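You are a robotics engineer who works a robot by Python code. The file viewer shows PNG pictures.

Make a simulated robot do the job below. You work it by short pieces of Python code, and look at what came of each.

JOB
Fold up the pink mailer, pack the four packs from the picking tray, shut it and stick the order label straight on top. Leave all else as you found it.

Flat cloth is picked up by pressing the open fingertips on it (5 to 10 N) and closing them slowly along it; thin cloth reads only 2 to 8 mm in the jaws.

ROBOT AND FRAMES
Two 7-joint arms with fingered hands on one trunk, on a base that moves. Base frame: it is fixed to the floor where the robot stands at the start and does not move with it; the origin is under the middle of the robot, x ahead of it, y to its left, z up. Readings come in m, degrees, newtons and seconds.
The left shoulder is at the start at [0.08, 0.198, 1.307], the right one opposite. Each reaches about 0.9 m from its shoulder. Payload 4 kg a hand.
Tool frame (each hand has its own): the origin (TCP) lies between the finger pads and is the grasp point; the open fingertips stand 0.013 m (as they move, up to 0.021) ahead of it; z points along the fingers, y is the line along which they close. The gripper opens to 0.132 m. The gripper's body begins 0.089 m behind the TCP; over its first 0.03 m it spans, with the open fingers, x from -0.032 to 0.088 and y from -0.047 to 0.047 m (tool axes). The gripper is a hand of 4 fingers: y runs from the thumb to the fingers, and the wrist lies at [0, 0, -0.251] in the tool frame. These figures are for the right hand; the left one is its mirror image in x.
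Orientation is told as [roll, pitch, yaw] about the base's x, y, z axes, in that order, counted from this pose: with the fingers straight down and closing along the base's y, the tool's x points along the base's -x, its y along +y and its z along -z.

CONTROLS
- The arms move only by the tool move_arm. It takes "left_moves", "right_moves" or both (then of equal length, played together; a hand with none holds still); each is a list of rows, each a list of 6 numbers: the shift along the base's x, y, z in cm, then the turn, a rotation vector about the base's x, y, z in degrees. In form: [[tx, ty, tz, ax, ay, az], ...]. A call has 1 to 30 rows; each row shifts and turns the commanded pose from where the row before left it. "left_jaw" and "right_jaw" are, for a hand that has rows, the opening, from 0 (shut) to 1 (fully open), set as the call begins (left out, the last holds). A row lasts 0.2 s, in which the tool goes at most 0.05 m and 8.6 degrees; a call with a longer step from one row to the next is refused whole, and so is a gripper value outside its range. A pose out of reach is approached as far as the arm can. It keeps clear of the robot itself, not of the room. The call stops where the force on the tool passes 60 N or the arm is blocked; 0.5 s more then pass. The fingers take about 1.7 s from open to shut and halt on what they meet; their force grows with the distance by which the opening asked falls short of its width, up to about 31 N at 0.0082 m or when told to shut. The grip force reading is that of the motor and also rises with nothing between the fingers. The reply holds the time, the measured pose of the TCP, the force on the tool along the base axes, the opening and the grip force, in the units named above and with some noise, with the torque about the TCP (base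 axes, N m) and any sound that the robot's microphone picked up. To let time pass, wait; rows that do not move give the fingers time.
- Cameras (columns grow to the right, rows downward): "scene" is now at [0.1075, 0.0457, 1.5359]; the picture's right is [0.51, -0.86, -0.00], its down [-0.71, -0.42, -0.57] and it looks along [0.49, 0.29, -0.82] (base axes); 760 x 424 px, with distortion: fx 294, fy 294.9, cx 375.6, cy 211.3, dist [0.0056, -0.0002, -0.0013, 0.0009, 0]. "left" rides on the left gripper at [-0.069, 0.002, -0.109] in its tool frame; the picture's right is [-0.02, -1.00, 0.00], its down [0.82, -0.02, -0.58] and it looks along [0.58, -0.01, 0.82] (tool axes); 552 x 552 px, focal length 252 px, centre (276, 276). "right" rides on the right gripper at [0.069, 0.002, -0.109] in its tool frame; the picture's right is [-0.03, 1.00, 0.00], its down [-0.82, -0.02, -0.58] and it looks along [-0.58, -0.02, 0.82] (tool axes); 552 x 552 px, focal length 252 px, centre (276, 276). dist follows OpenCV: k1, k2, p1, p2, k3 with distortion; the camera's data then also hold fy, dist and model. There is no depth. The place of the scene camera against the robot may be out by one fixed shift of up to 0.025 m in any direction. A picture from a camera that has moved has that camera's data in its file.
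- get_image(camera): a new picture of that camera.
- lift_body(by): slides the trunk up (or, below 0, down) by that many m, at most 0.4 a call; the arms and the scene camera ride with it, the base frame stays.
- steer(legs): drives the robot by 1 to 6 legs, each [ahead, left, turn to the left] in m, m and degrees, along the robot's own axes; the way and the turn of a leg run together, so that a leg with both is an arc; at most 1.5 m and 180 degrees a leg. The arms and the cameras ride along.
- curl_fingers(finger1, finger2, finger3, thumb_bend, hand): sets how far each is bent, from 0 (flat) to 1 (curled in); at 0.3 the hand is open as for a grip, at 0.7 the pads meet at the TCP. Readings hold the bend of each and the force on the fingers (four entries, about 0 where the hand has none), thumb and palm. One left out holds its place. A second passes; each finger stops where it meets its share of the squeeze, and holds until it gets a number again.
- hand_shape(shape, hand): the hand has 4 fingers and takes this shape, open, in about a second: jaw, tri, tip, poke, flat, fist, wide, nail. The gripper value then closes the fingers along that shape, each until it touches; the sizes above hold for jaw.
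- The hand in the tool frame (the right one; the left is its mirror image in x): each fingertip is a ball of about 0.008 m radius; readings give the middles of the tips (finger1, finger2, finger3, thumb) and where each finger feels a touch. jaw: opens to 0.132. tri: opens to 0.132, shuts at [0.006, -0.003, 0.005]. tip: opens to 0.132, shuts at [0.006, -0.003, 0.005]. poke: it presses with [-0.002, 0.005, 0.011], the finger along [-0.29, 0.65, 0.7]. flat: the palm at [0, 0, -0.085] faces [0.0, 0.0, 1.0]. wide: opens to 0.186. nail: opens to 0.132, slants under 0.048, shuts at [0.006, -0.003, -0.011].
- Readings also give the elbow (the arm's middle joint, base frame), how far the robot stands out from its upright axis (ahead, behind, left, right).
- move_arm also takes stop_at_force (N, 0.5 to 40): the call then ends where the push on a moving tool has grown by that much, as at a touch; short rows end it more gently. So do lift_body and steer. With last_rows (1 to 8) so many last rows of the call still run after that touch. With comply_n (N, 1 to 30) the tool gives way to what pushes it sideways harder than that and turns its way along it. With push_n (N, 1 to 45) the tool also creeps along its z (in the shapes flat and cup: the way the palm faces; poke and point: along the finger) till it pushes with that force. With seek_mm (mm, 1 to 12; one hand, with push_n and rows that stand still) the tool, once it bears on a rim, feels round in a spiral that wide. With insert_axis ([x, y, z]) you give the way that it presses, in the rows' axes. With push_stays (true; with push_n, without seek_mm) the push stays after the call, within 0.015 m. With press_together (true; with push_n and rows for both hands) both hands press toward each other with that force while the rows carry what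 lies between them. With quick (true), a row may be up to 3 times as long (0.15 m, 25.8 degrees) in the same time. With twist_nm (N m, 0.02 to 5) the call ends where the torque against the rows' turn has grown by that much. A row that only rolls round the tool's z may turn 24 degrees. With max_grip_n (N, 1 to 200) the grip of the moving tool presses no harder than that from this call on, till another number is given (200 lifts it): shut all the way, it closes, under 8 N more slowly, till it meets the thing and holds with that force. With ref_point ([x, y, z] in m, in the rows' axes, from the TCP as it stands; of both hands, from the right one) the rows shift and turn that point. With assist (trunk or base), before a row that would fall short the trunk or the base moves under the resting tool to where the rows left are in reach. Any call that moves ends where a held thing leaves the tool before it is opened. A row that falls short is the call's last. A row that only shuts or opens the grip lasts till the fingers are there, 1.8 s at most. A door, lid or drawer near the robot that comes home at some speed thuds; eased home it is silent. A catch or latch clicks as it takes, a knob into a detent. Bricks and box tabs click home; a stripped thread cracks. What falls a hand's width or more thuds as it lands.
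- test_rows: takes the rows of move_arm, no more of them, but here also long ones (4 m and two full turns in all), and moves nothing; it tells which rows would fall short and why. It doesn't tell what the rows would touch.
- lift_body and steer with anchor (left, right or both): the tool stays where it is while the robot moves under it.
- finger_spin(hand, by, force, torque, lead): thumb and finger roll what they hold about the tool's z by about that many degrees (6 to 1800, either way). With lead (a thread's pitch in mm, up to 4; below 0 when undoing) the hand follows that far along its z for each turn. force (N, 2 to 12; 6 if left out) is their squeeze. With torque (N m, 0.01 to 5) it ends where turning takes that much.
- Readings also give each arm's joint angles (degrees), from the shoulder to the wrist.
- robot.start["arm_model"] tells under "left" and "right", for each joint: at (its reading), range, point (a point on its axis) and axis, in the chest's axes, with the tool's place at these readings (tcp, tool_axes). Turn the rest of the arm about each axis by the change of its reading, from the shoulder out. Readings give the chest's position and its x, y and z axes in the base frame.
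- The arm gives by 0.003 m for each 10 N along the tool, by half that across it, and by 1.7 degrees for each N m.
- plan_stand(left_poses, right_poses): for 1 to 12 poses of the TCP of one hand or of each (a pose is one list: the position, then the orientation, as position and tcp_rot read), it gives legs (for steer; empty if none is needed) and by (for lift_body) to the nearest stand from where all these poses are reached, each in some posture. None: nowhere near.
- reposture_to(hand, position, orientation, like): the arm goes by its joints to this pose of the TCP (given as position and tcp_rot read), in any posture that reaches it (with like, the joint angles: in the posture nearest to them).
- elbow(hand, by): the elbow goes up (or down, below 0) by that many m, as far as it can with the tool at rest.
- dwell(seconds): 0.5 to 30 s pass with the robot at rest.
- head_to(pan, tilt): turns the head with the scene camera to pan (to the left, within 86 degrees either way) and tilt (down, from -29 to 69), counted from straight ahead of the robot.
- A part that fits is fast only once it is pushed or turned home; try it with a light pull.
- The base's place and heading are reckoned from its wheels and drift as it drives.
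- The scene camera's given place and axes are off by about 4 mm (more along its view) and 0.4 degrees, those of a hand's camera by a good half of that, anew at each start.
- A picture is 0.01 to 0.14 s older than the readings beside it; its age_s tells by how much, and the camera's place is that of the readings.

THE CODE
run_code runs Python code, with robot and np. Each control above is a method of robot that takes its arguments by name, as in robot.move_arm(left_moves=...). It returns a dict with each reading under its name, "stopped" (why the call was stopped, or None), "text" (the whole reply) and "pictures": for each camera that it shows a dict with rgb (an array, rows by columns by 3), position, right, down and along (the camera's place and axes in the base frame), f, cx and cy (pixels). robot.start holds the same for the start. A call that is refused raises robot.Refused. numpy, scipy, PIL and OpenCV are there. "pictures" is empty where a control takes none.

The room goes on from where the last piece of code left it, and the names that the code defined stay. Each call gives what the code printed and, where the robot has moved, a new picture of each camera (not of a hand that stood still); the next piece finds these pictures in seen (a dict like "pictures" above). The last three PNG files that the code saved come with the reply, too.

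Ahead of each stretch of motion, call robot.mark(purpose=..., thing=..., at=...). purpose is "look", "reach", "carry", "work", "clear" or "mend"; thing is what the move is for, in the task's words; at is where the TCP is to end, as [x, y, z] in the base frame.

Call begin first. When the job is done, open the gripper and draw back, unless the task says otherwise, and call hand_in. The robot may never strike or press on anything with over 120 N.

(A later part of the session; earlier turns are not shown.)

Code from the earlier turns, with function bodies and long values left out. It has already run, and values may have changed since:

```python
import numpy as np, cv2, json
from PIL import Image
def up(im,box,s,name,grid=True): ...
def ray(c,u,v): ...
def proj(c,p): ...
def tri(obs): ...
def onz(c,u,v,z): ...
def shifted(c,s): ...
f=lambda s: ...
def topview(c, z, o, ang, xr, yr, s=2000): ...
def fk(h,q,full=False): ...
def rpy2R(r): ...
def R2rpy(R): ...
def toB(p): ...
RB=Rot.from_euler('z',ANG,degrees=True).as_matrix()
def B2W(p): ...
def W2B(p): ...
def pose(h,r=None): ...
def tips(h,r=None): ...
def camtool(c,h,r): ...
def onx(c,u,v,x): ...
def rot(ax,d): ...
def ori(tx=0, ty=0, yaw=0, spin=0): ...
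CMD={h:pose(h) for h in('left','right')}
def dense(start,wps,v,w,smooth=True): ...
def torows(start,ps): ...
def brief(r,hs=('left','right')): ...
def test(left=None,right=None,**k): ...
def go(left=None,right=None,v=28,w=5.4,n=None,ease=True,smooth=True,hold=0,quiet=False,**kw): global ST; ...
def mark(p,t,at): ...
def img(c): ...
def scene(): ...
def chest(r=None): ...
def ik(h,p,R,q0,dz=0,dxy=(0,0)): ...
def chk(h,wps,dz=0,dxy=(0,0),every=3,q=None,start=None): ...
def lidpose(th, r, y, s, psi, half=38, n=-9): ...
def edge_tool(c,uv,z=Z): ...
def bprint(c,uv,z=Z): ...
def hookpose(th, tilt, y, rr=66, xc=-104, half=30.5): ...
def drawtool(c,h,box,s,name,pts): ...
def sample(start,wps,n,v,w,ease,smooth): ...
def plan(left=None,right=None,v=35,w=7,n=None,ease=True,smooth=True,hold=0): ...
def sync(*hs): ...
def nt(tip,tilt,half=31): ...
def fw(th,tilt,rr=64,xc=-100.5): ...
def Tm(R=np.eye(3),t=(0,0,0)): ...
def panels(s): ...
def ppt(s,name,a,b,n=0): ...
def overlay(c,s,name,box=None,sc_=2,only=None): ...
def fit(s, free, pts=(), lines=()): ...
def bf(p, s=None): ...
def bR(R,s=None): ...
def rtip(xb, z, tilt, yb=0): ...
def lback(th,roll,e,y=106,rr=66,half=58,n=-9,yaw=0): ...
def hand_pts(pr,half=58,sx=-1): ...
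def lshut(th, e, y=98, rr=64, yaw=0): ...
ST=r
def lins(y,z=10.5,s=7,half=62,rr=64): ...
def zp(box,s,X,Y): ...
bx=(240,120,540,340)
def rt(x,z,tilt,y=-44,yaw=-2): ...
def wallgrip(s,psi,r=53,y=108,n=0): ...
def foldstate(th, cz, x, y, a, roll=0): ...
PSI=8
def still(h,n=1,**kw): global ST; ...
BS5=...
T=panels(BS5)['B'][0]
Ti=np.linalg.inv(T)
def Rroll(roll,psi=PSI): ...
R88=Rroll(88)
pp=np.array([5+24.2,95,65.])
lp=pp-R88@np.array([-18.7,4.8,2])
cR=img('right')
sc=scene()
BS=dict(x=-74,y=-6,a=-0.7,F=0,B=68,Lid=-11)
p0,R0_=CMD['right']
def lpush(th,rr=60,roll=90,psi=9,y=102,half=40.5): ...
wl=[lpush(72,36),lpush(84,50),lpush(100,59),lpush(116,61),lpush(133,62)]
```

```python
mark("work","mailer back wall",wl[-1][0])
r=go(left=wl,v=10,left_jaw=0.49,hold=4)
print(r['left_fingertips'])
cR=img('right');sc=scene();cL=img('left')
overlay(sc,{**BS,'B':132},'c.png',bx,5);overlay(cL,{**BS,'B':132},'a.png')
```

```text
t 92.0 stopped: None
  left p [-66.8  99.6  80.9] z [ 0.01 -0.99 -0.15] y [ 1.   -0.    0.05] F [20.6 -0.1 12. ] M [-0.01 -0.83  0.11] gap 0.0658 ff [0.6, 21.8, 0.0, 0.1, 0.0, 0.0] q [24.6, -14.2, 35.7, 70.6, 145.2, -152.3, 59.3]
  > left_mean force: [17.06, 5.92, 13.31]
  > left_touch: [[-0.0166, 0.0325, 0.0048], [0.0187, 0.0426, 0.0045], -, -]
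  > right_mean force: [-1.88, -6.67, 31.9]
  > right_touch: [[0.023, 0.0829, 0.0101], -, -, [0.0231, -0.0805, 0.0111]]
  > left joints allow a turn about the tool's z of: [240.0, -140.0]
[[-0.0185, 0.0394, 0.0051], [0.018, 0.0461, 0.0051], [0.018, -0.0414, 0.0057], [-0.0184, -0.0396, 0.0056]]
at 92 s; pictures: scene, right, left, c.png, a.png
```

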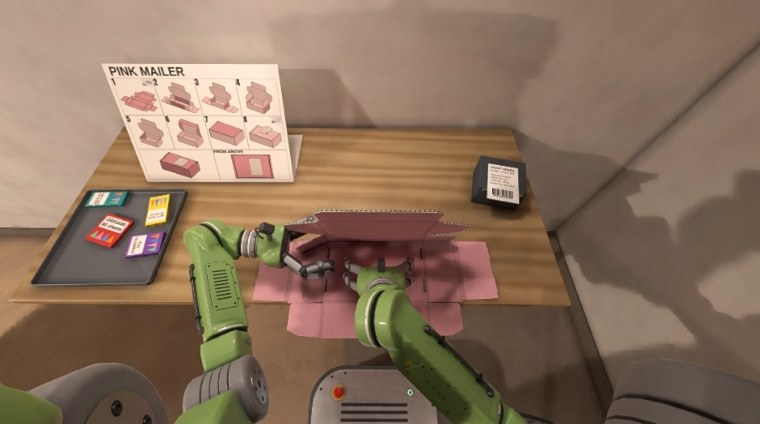

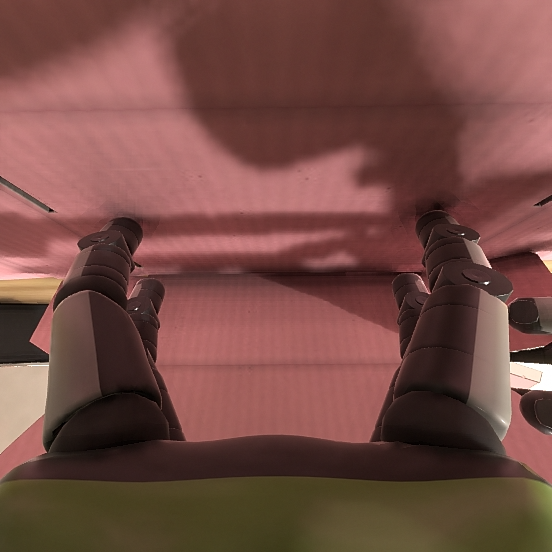

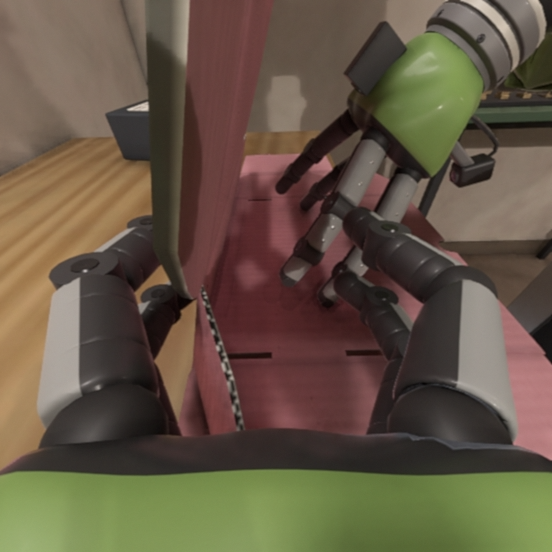

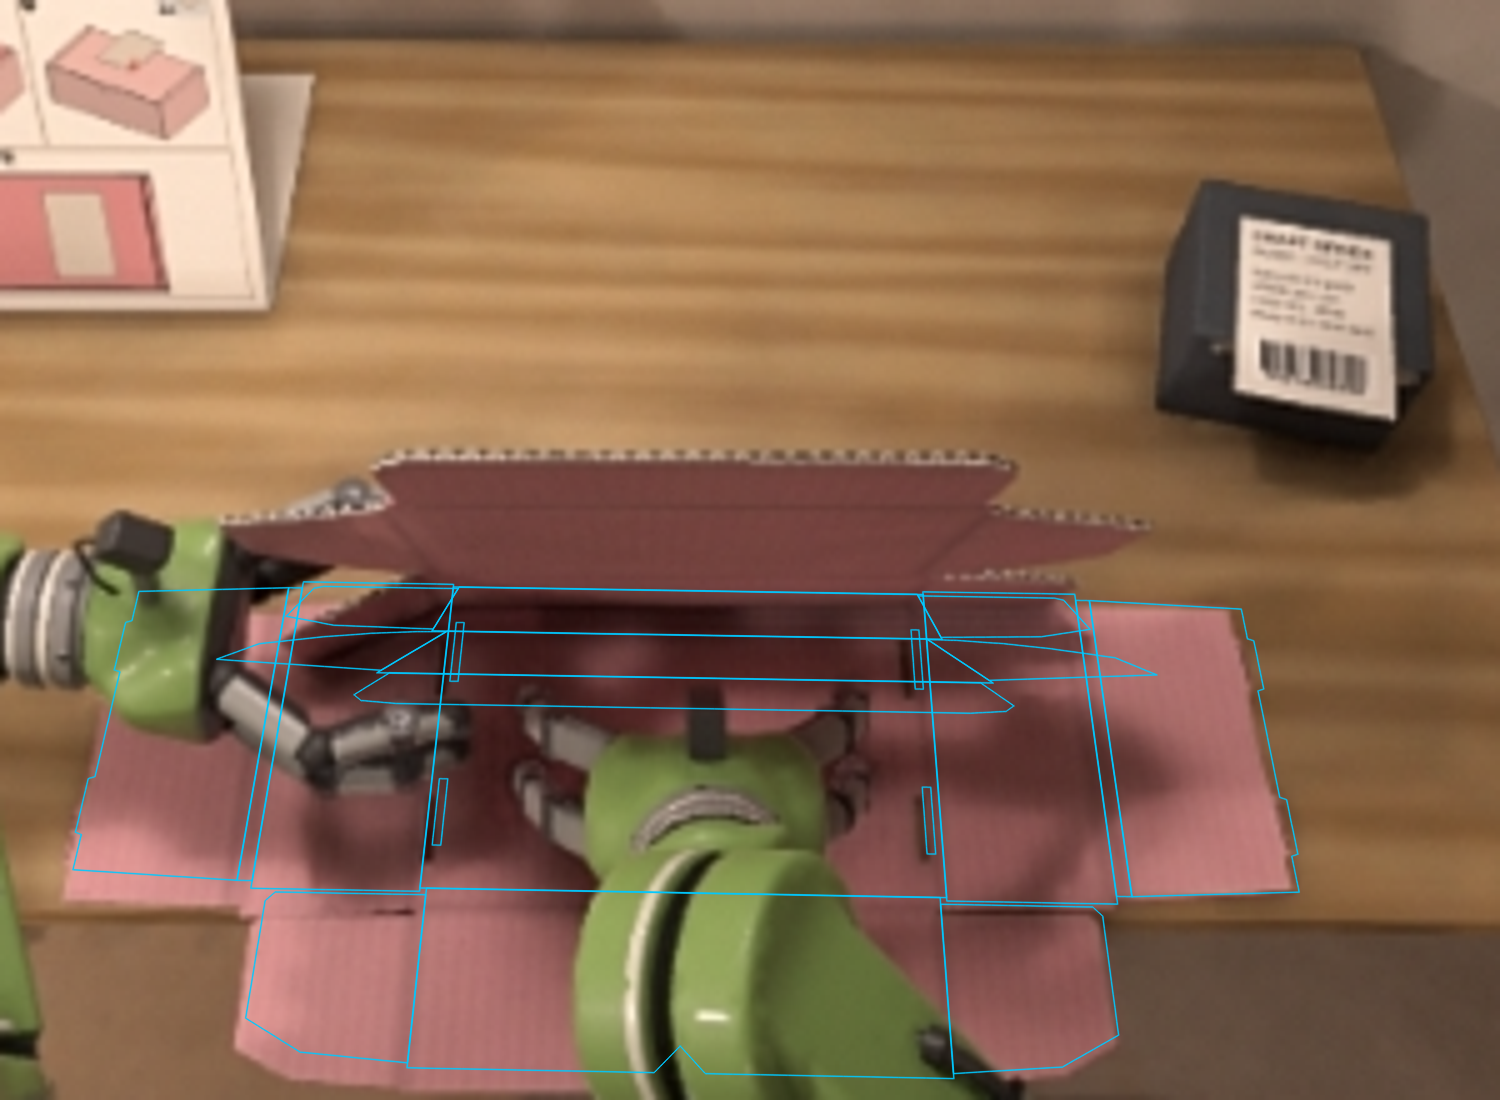

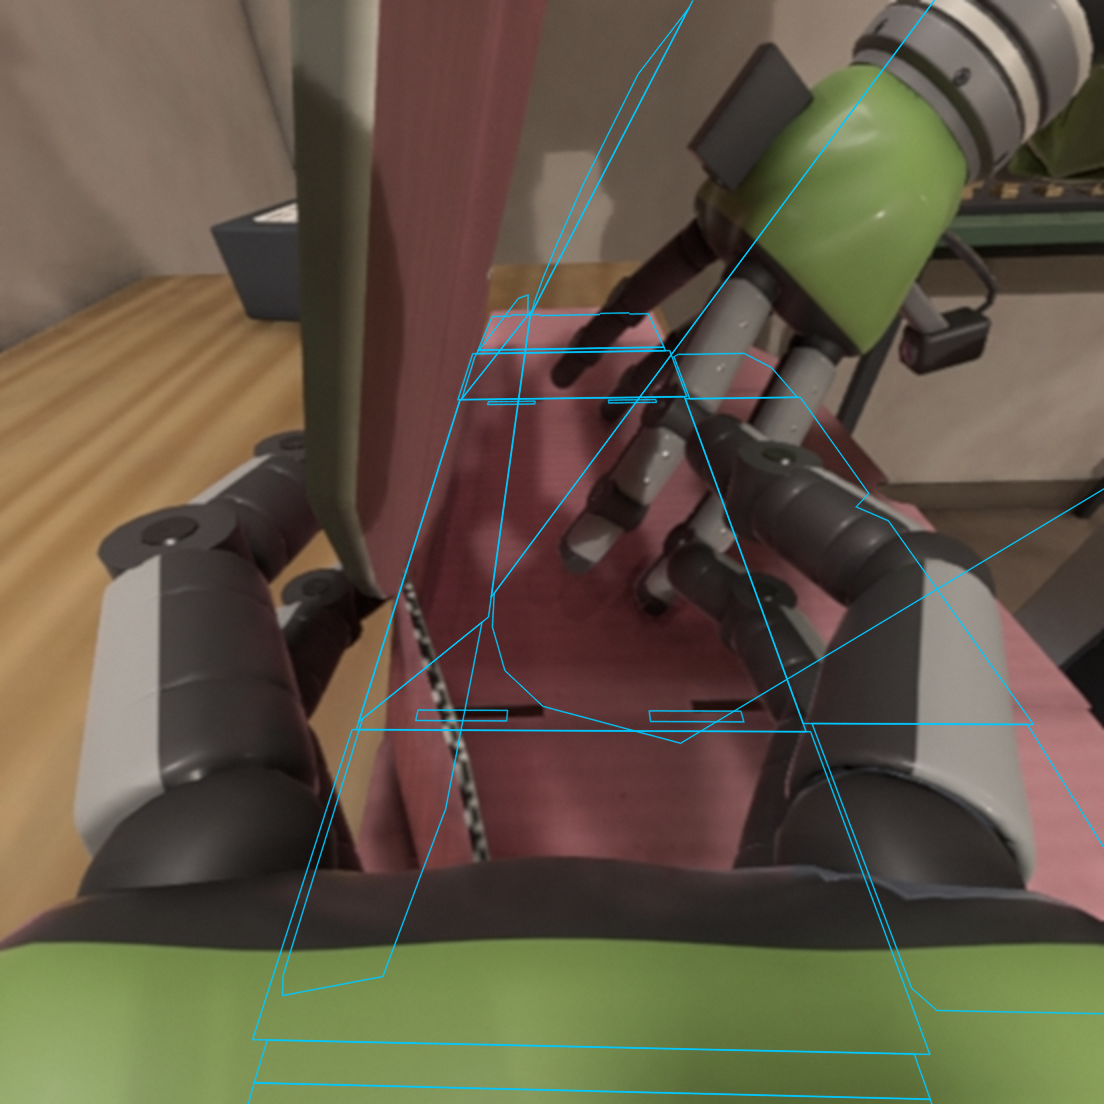

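```python
B6=fit(dict(x=-84,y=-4,a=1,B=108,Lid=0,BL=25),['x','y','a','B','Lid','BL','pitch','z'],pts=[(cL,(271.5,355.5),'bottom',(25,115,1)),(cL,(346.5,352.5),'bottom',(-25,115,1)),(cL,(202.5,291),'BL',(75,0)),(cL,(272,199.5),'bottom',(25,-115,1)),(cL,(249,200),'bottom',(57,-115,1))]+[(sc,zp(bx,5,*a),k,b) for a,k,b in[((225,522),'DL',(119,68)),((1150,524),'DR',(119,-68)),((398,456),'Tk',(72,89)),((998,460),'Tk',(72,-89)),((1290,893),'IR',(-71.5,-76.5)),((63,897),'IL',(-71.5,76.5)),((1075,580),'BR',(58,-73))]],lines=[(cL,(241,428),'BL',(75,0),(71.5,47))])
overlay(cL,B6,'a.png');overlay(cR,B6,'b.png');print(ppt(B6,'BL',3,69))
```

```text
{'x': -84.8, 'y': -6.2, 'a': 0.8, 'B': 107.0, 'Lid': 2.8, 'BL': 23.6, 'pitch': -1.9, 'z': 3.7} res [ 0.7  0.  -1.8  0.4 -0.2  0.1  0.4 -0.9 -0.2 -0.  -1.9  1.1  1.2 -0.6  0.8  0.8 -4.9 -0.8  3.8  0.6  0.2  1.8  2.7  0.5 -0. ]
[-37.8223 175.2026  -3.1527]
at 92 s; pictures: a.png, b.png
```

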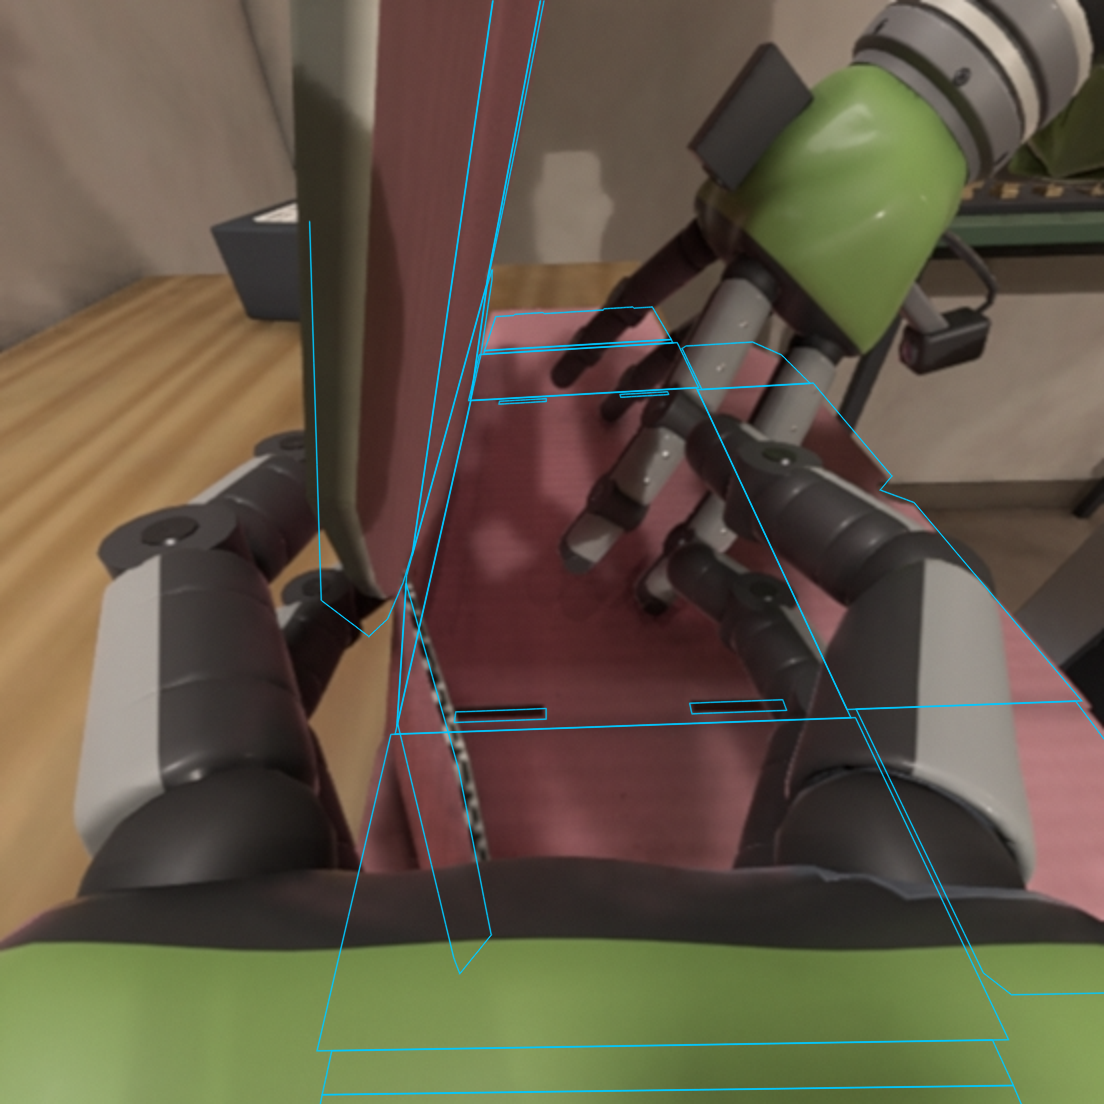

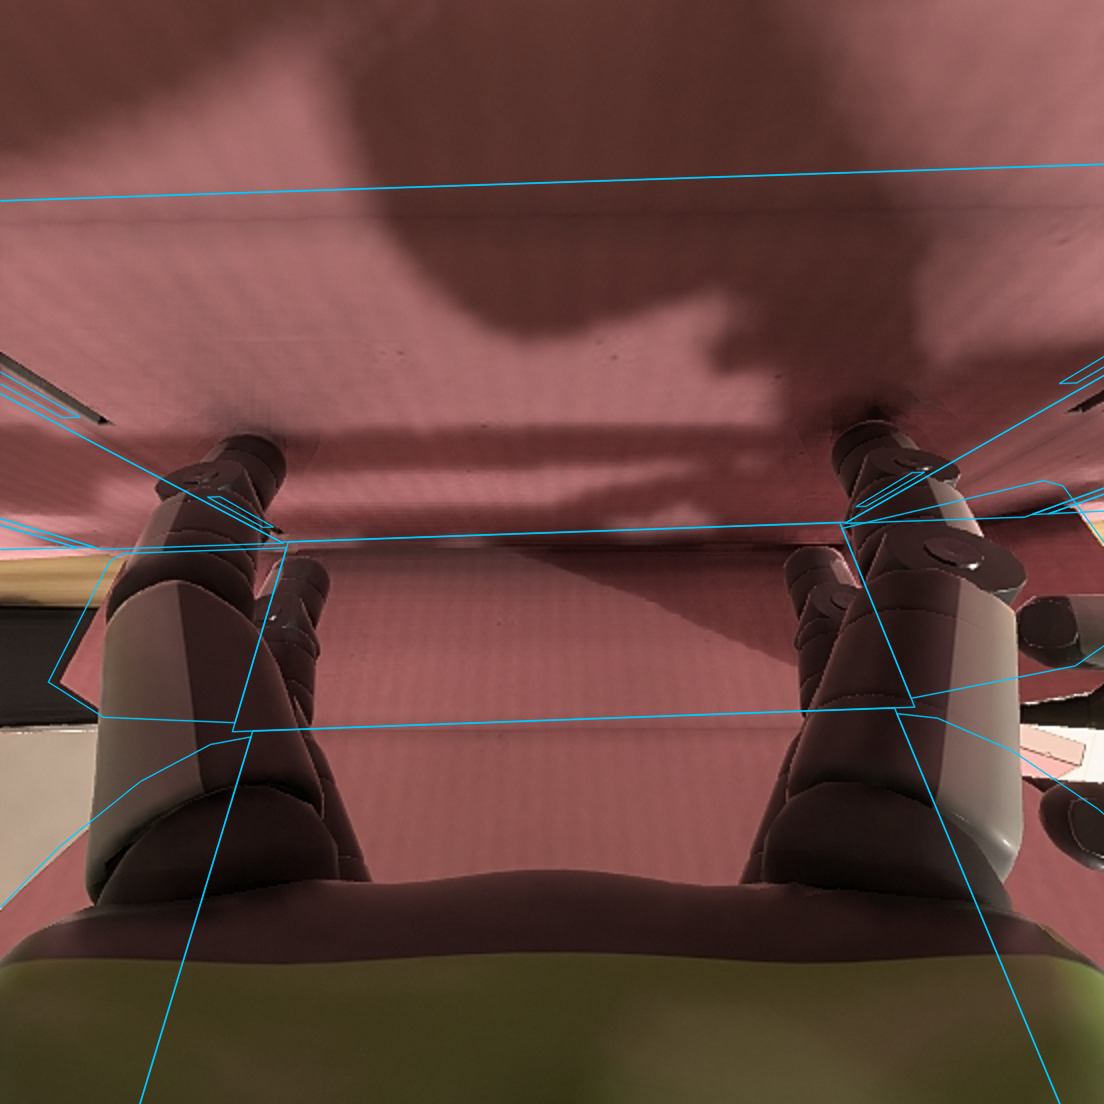

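```python
c=scene();Image.fromarray(c['rgb']).resize((1520,848),Image.BICUBIC).save('s.png')
cl=img('left');Image.fromarray(cl['rgb']).resize((1104,1104),Image.BICUBIC).save('l.png')
cr=img('right');Image.fromarray(cr['rgb']).resize((1104,1104),Image.BICUBIC).save('r.png')
print(CMD)
```

```text
{'left': (array([-71.9303,  98.0582,  71.3388]), array([[ 0.0019,  0.9999, -0.0121],
       [ 0.1564, -0.0122, -0.9876],
       [-0.9877, -0.    , -0.1564]])), 'right': (array([-88.932 , -12.8858,  13.5   ]), array([[-0.7902, -0.0032,  0.6129],
       [-0.    ,  1.    ,  0.0052],
       [-0.6129,  0.0041, -0.7901]]))}
at 92 s; pictures: s.png, l.png, r.png
```

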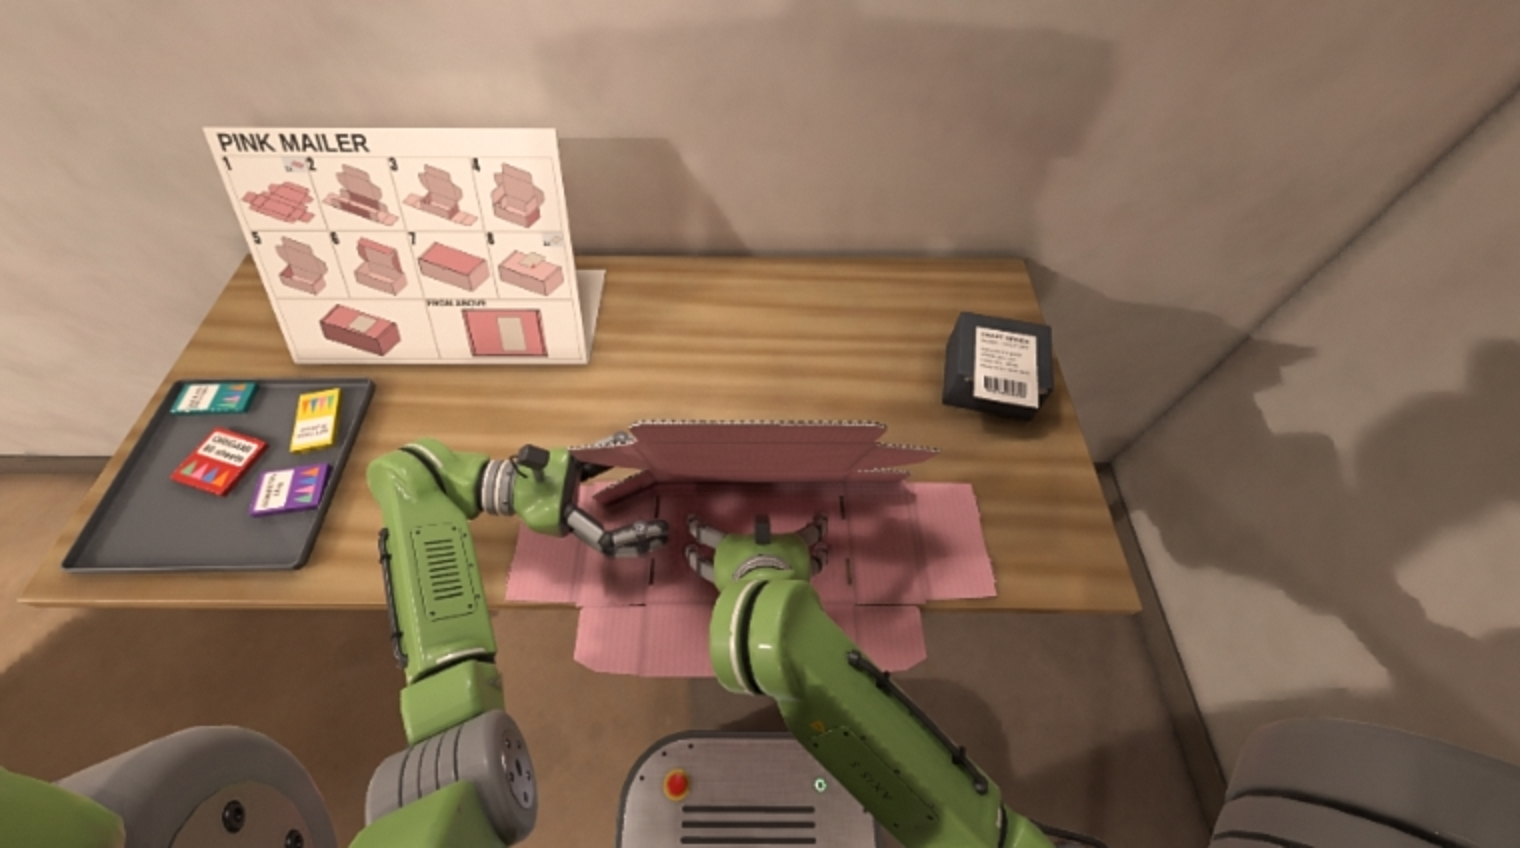

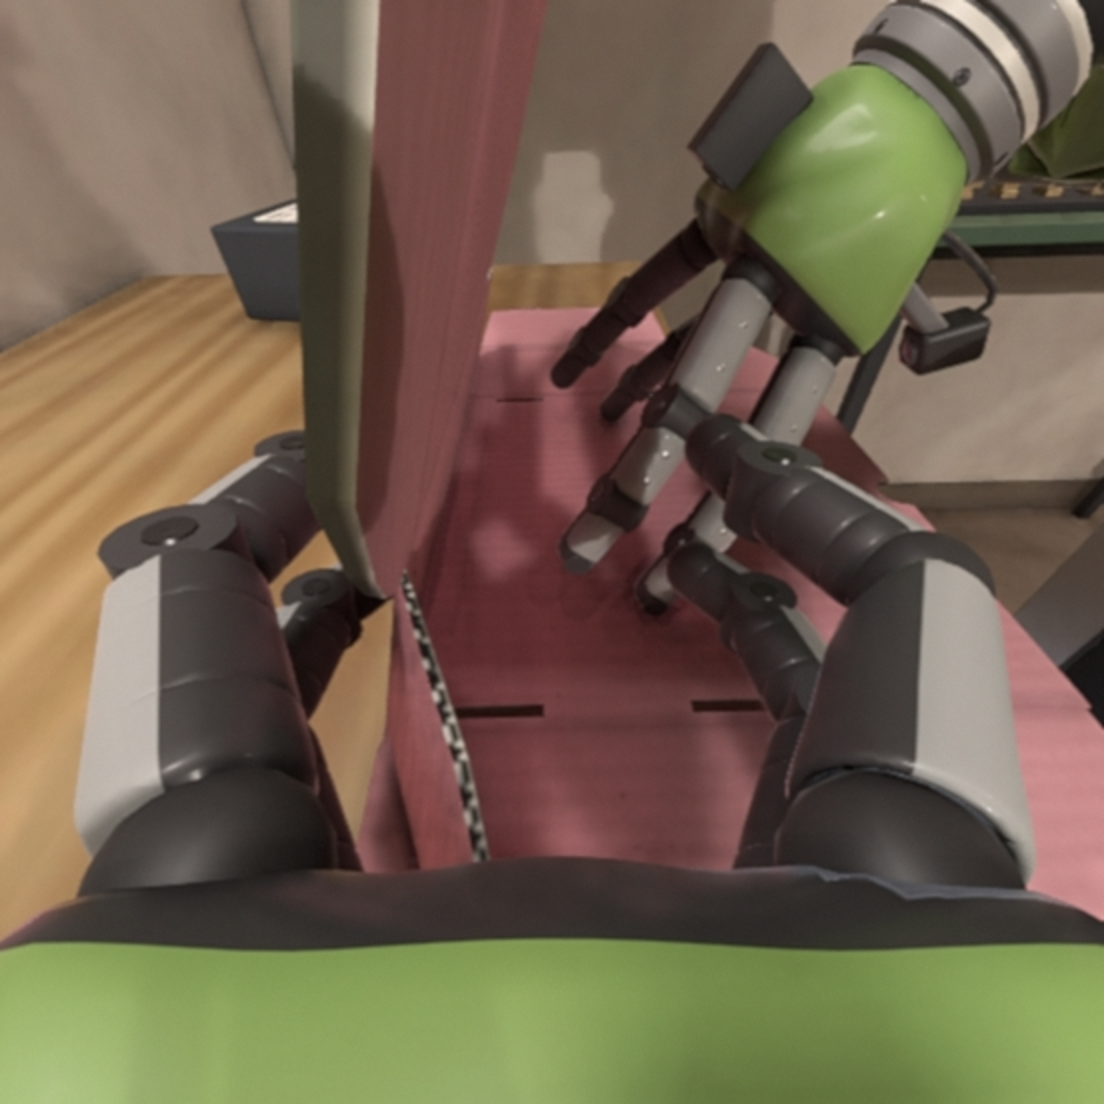

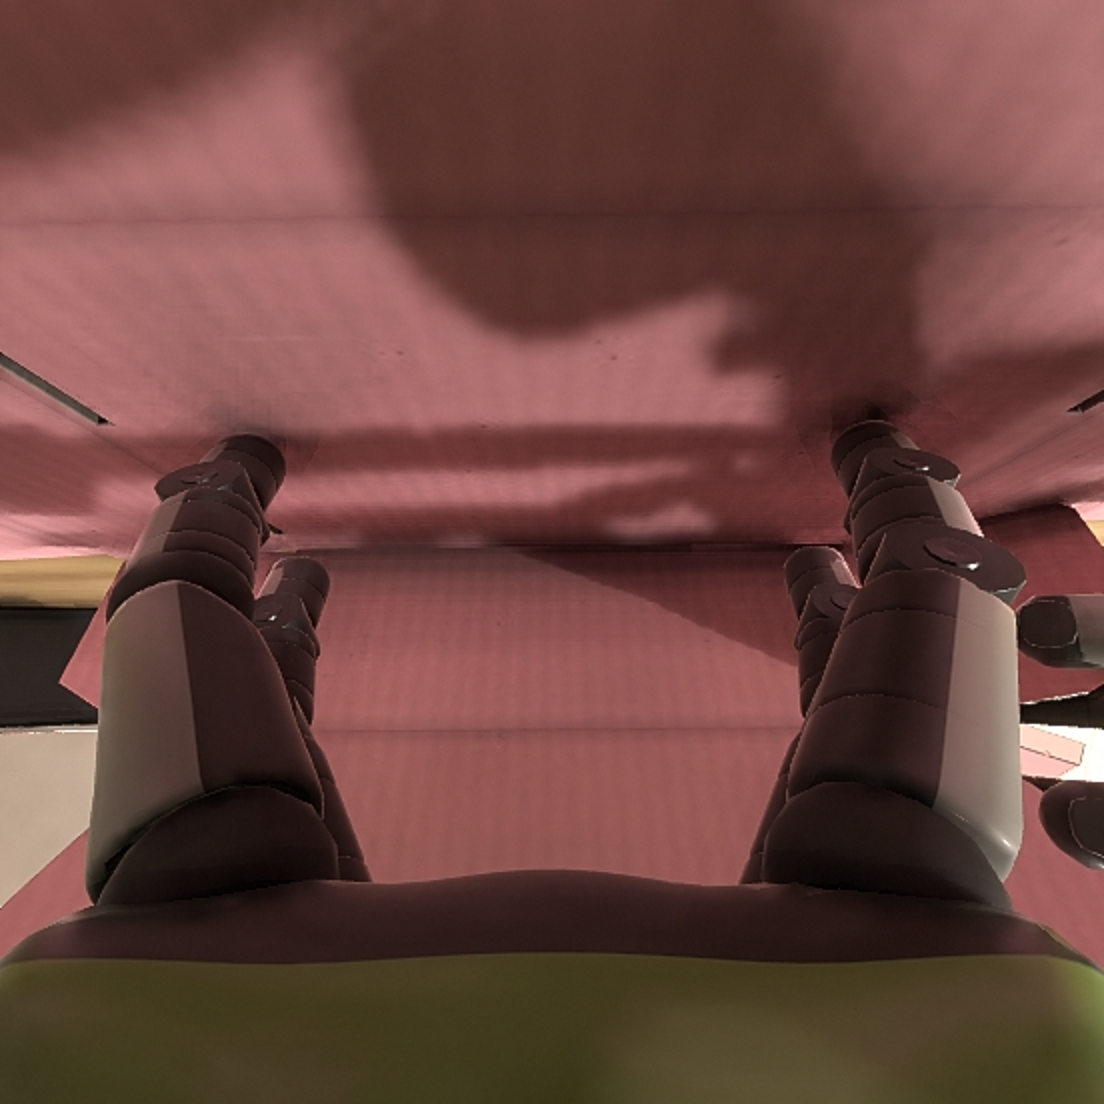

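```python
BS={**BS,'x':-84.8,'y':-6.2,'a':0.8}
mark('mend','back wall of the mailer',lpush(80,62,y=106)[0])
def mom(h='left'):
    F=RB.T@np.array(ST[h+'_mean force']) if h+'_mean force' in ST else RB.T@np.array(ST[h+'_wrist_force'])
    T=tips(h);t=rot('z',-BS['a'])@(T[1]-[BS['x'],BS['y'],0])-[77,0,1]
    rr=np.hypot(t[0],t[2]);th=np.degrees(np.arctan2(t[2],t[0])+np.arcsin(9/rr))
    print('tip',t.round(1),'th %.1f'%th,'F',F.round(1),'M %.3f'%((F[0]*t[2]-F[2]*t[0])/1000))
mom()
r=go(left=[lpush(112,62,y=104),lpush(98,62,y=106)],v=10,hold=2);mom()
r=go(left=[lpush(82,62,y=106)],v=10,hold=2);mom()
```

```text
tip [-10.6 102.6  63.6] th 107.5 F [18.1  0.  13.3] M 1.289
t 94.0 stopped: None
  left p [-48.6 104.8  84.1] z [ 0.02 -0.99 -0.15] y [1.   0.02 0.01] F [ 5.3 -0.  -1.8] M [ 0.04 -0.06  0.02] gap 0.0622 ff [0.0, 5.4, 0.0, 0.0, 0.0, 0.0] q [24.1, -11.3, 35.2, 68.5, 142.8, -149.5, 59.5]
  > left_mean force: [7.68, 1.29, -2.21]
  > left_touch: [-, [0.0184, 0.0264, 0.0058], -, -]
  > right_mean force: [-8.07, -0.93, 27.23]
  > right_touch: [[0.0227, 0.0822, 0.0107], -, -, [0.0237, -0.0819, 0.0111]]
  > left joints allow a turn about the tool's z of: [230.0, -140.0]
tip [ -5.6 108.7  65.7] th 102.7 F [ 7.7 -1.3 -2.2] M 0.492
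t 96.1 stopped: None
  left p [-30.5 102.4  79.6] z [ 0.02 -0.99 -0.15] y [1.   0.02 0.01] F [ 2.3  0.2 -0.1] M [-0.01  0.03  0.02] gap 0.0638 ff [1.2, 0.1, 0.1, 0.1, 0.1, 0.0] q [22.9, -7.1, 33.0, 65.4, 139.9, -146.4, 56.2]
  > left_mean force: [0.99, 0.71, 0.01]
  > left_touch: [[-0.0203, 0.034, 0.0052], -, -, -]
  > right_mean force: [-6.5, 1.15, 24.94]
  > right_touch: [[0.0231, 0.0806, 0.0107], -, -, [0.0234, -0.0813, 0.0115]]
  > left joints allow a turn about the tool's z of: [230.0, -140.0]
tip [ 19.1 105.6  60.3] th 80.6 F [1.2 0.3 0. ] M 0.070
at 96 s; pictures: scene, left
```

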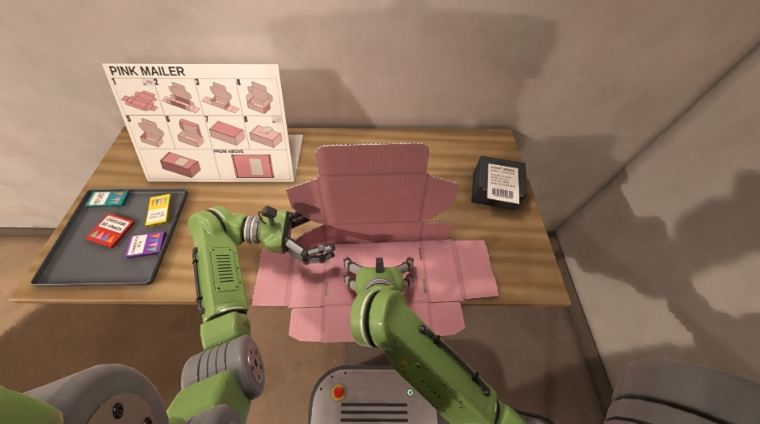

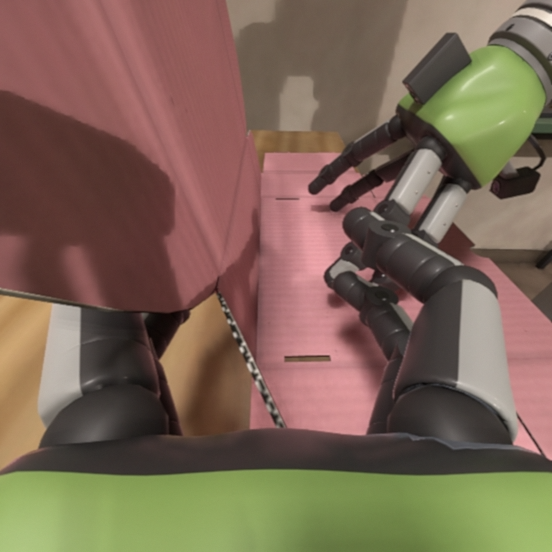

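```python
c=scene();cl=img('left')
bx=(240,120,540,340)
S={**B6,'B':68,'Lid':-3,'pitch':0,'z':1}
overlay(c,S,'a.png',bx,5)
up(c['rgb'],bx,5,'b.png',False)
overlay(cl,S,'c.png',None,2)
```

```text
at 96 s; pictures: a.png, b.png, c.png
```

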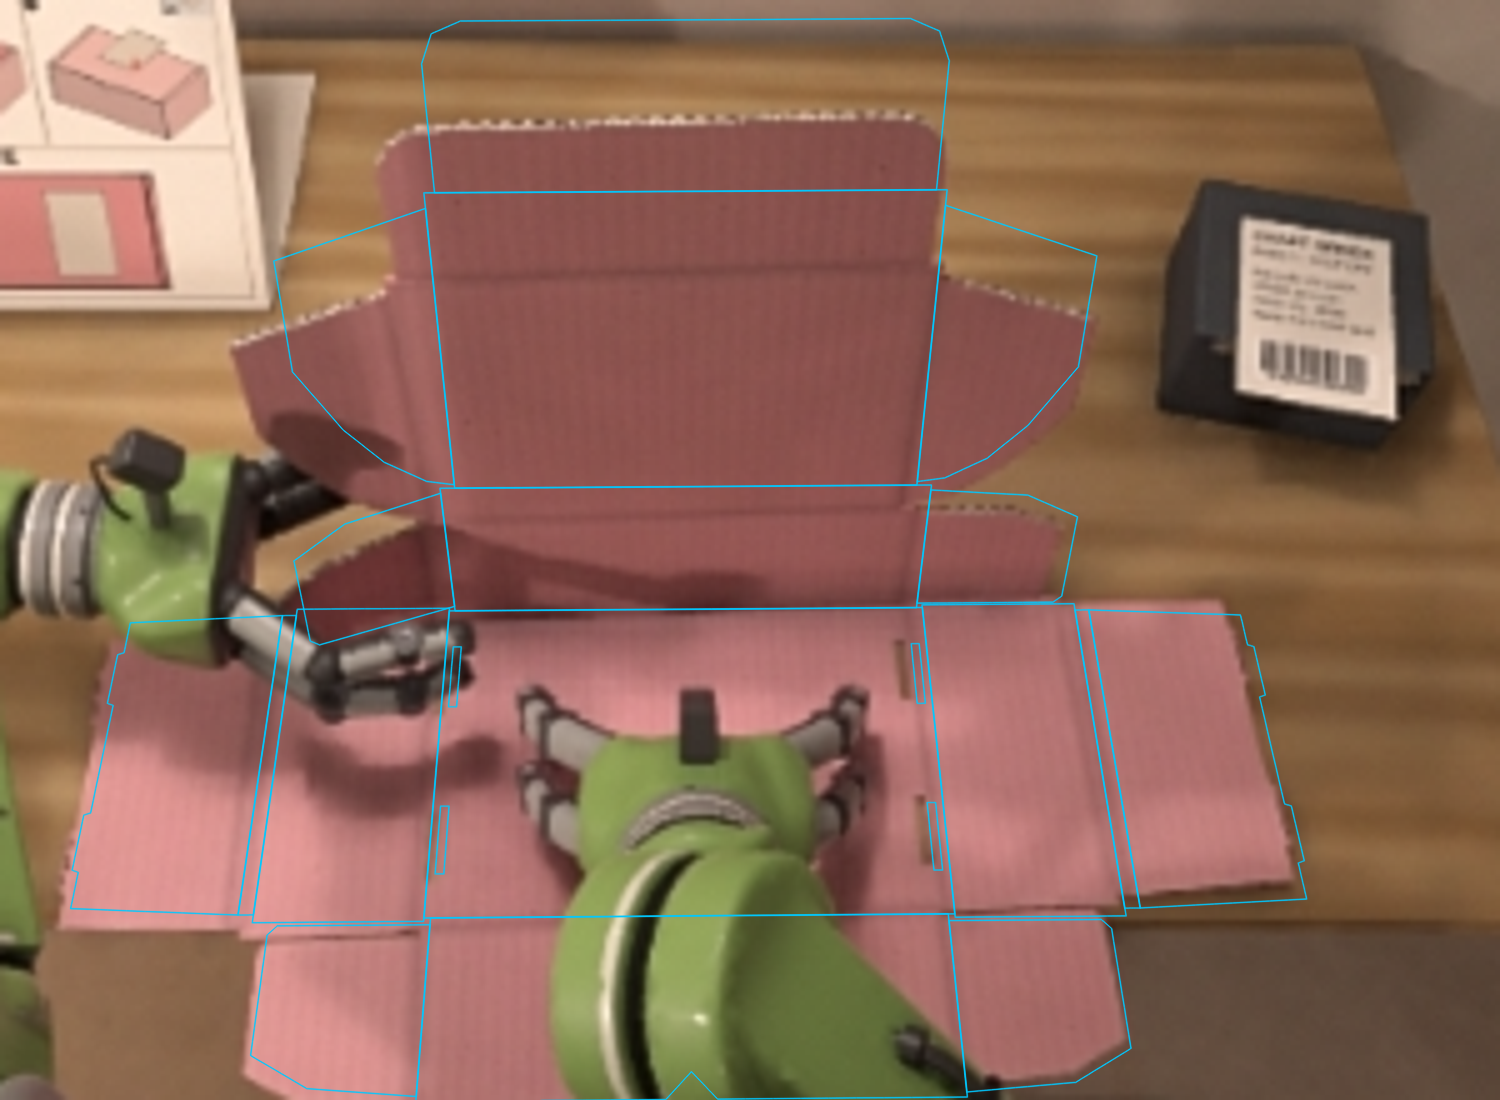

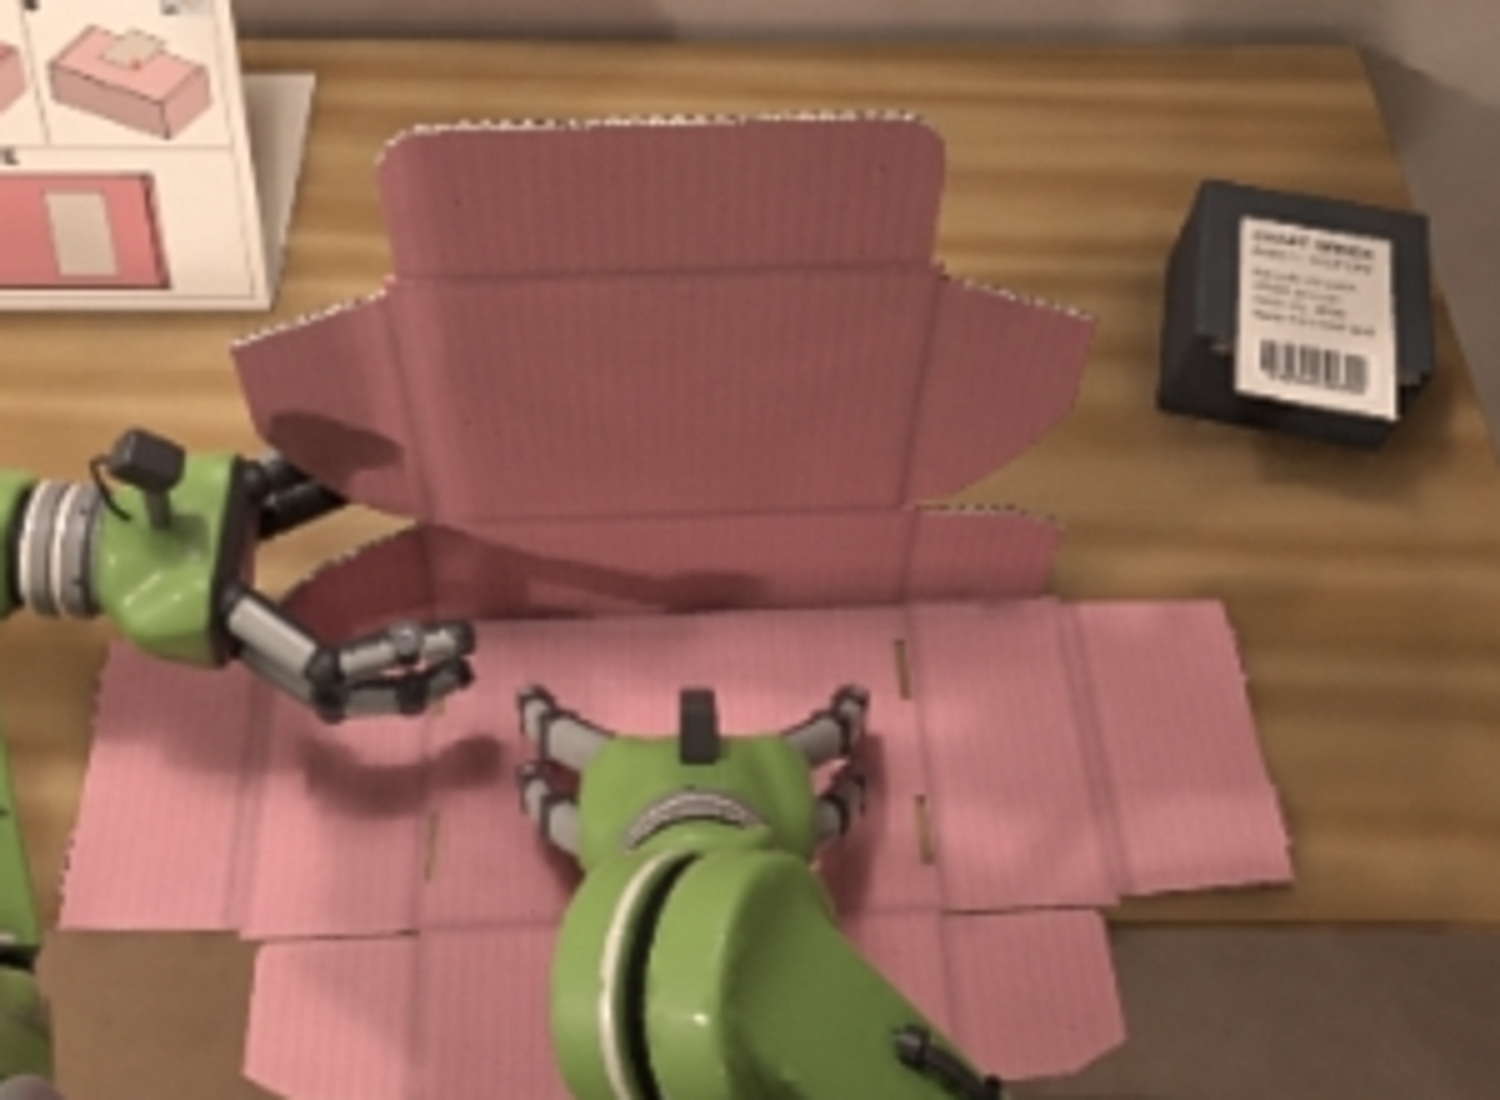

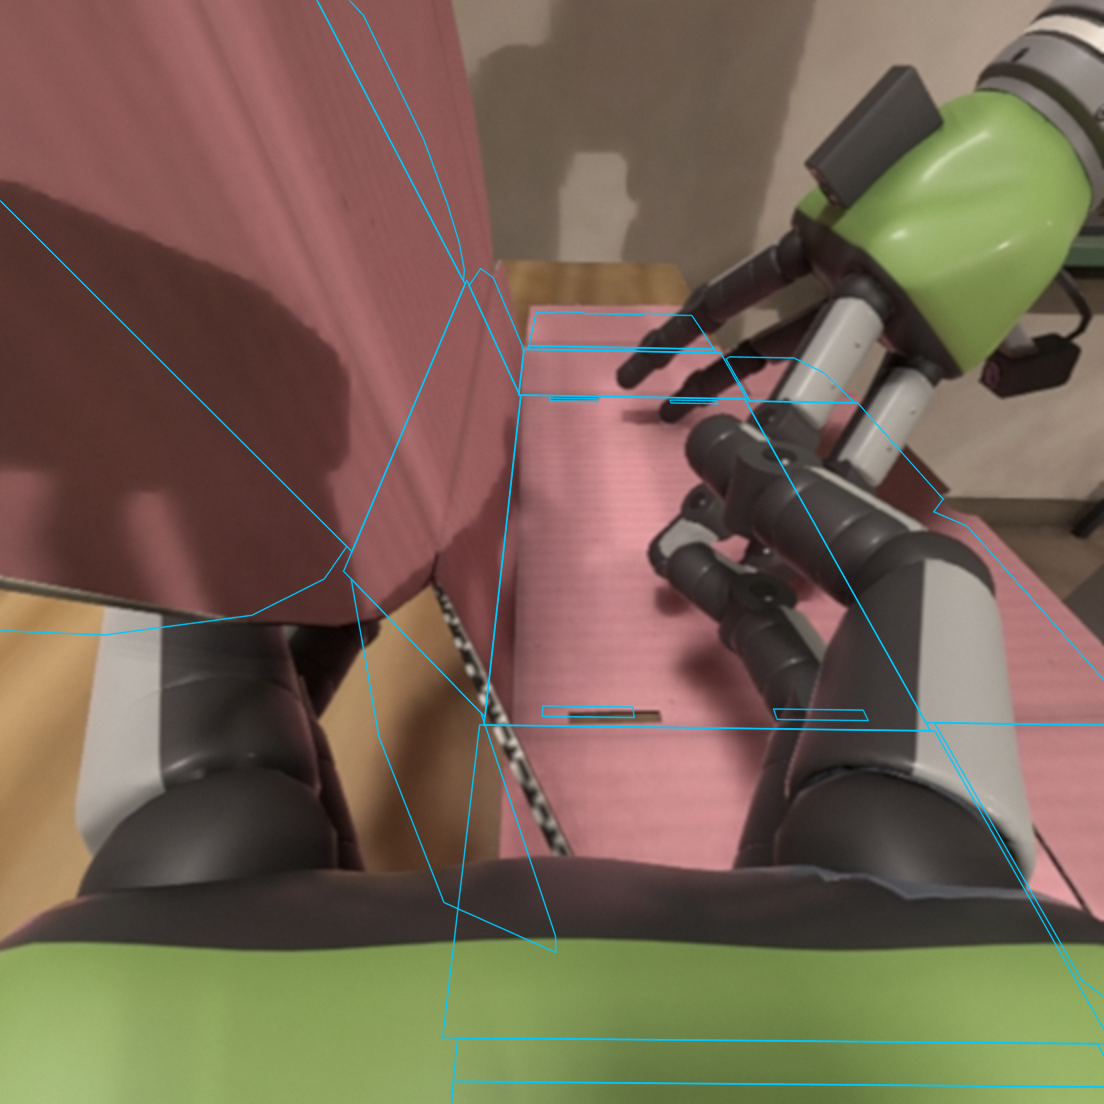

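```python
Z=lambda X,Y: zp(bx,5,X,Y)
pts=[(c,Z(901,640),'bottom',(57,-115)),(c,Z(906,698),'bottom',(25,-115)),(c,Z(921,795),'bottom',(-25,-115)),(c,Z(927,864),'bottom',(-57,-115)),
(c,Z(434,815),'bottom',(-25,115)),(c,Z(429,882),'bottom',(-57,115)),
(c,Z(60,928),'IL',(-71.5,76.5)),(c,Z(1292,880),'IR',(-71.5,-76.5)),(c,Z(1222,602),'IR',(71.5,-76.5)),
(c,Z(394,282),'Lid',(150,110.5)),(c,Z(938,262),'Lid',(150,-110.5)),(c,Z(232,346),'DL',(119,68)),(c,Z(1097,317),'DR',(119,-68)),
(c,Z(918,507),'B',(78,-117.5)),(c,Z(422,523),'B',(78,117.5)),(c,Z(245,1073),'FL',(-58,73)),(c,Z(1125,1038),'FR',(-58,-73)),
(cl,(435/2,578/2),'B',(78,117.5)),(cl,(569/2,718/2),'bottom',(57,115)),(cl,(660/2,717/2),'bottom',(25,115))]
lines=[(c,Z(500,126),'Tk',(72,-80),(72,80)),(c,Z(850,116),'Tk',(72,-80),(72,80)),(c,Z(320,568),'BL',(75,0),(71.5,47)),(cl,(555/2,830/2),'BL',(75,0),(71.5,47))]
B7=fit({**S,'B':80},['x','y','a','B','Lid','Tk','F','BL'],pts,lines)
overlay(c,B7,'a.png',bx,5);overlay(cl,B7,'c.png',None,2)
```

```text
{'x': -88.7, 'y': -3.2, 'a': 2.9, 'B': 80.4, 'Lid': -0.9, 'BL': 25.3, 'pitch': 0, 'z': 1, 'Tk': 3.1, 'F': 3.9} res [ 0.6  0.5  1.3  0.8  1.   1.2  1.7  0.9  0.9  1.5  1.3  1.8  0.6  2.5  1.9  0.8  0.8  0.2 -1.7 -0.3  1.9 -0.2 -0.6 -0.2  1.1 -0.7  0.8  0.3 -0.3
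  1.   0.8  1.4  2.2 -0.1 -0.4 -0.3 -2.2  2.8 -1.5  2.3  0.1 -0.1  1.7 -0.2]
at 96 s; pictures: a.png, c.png
```

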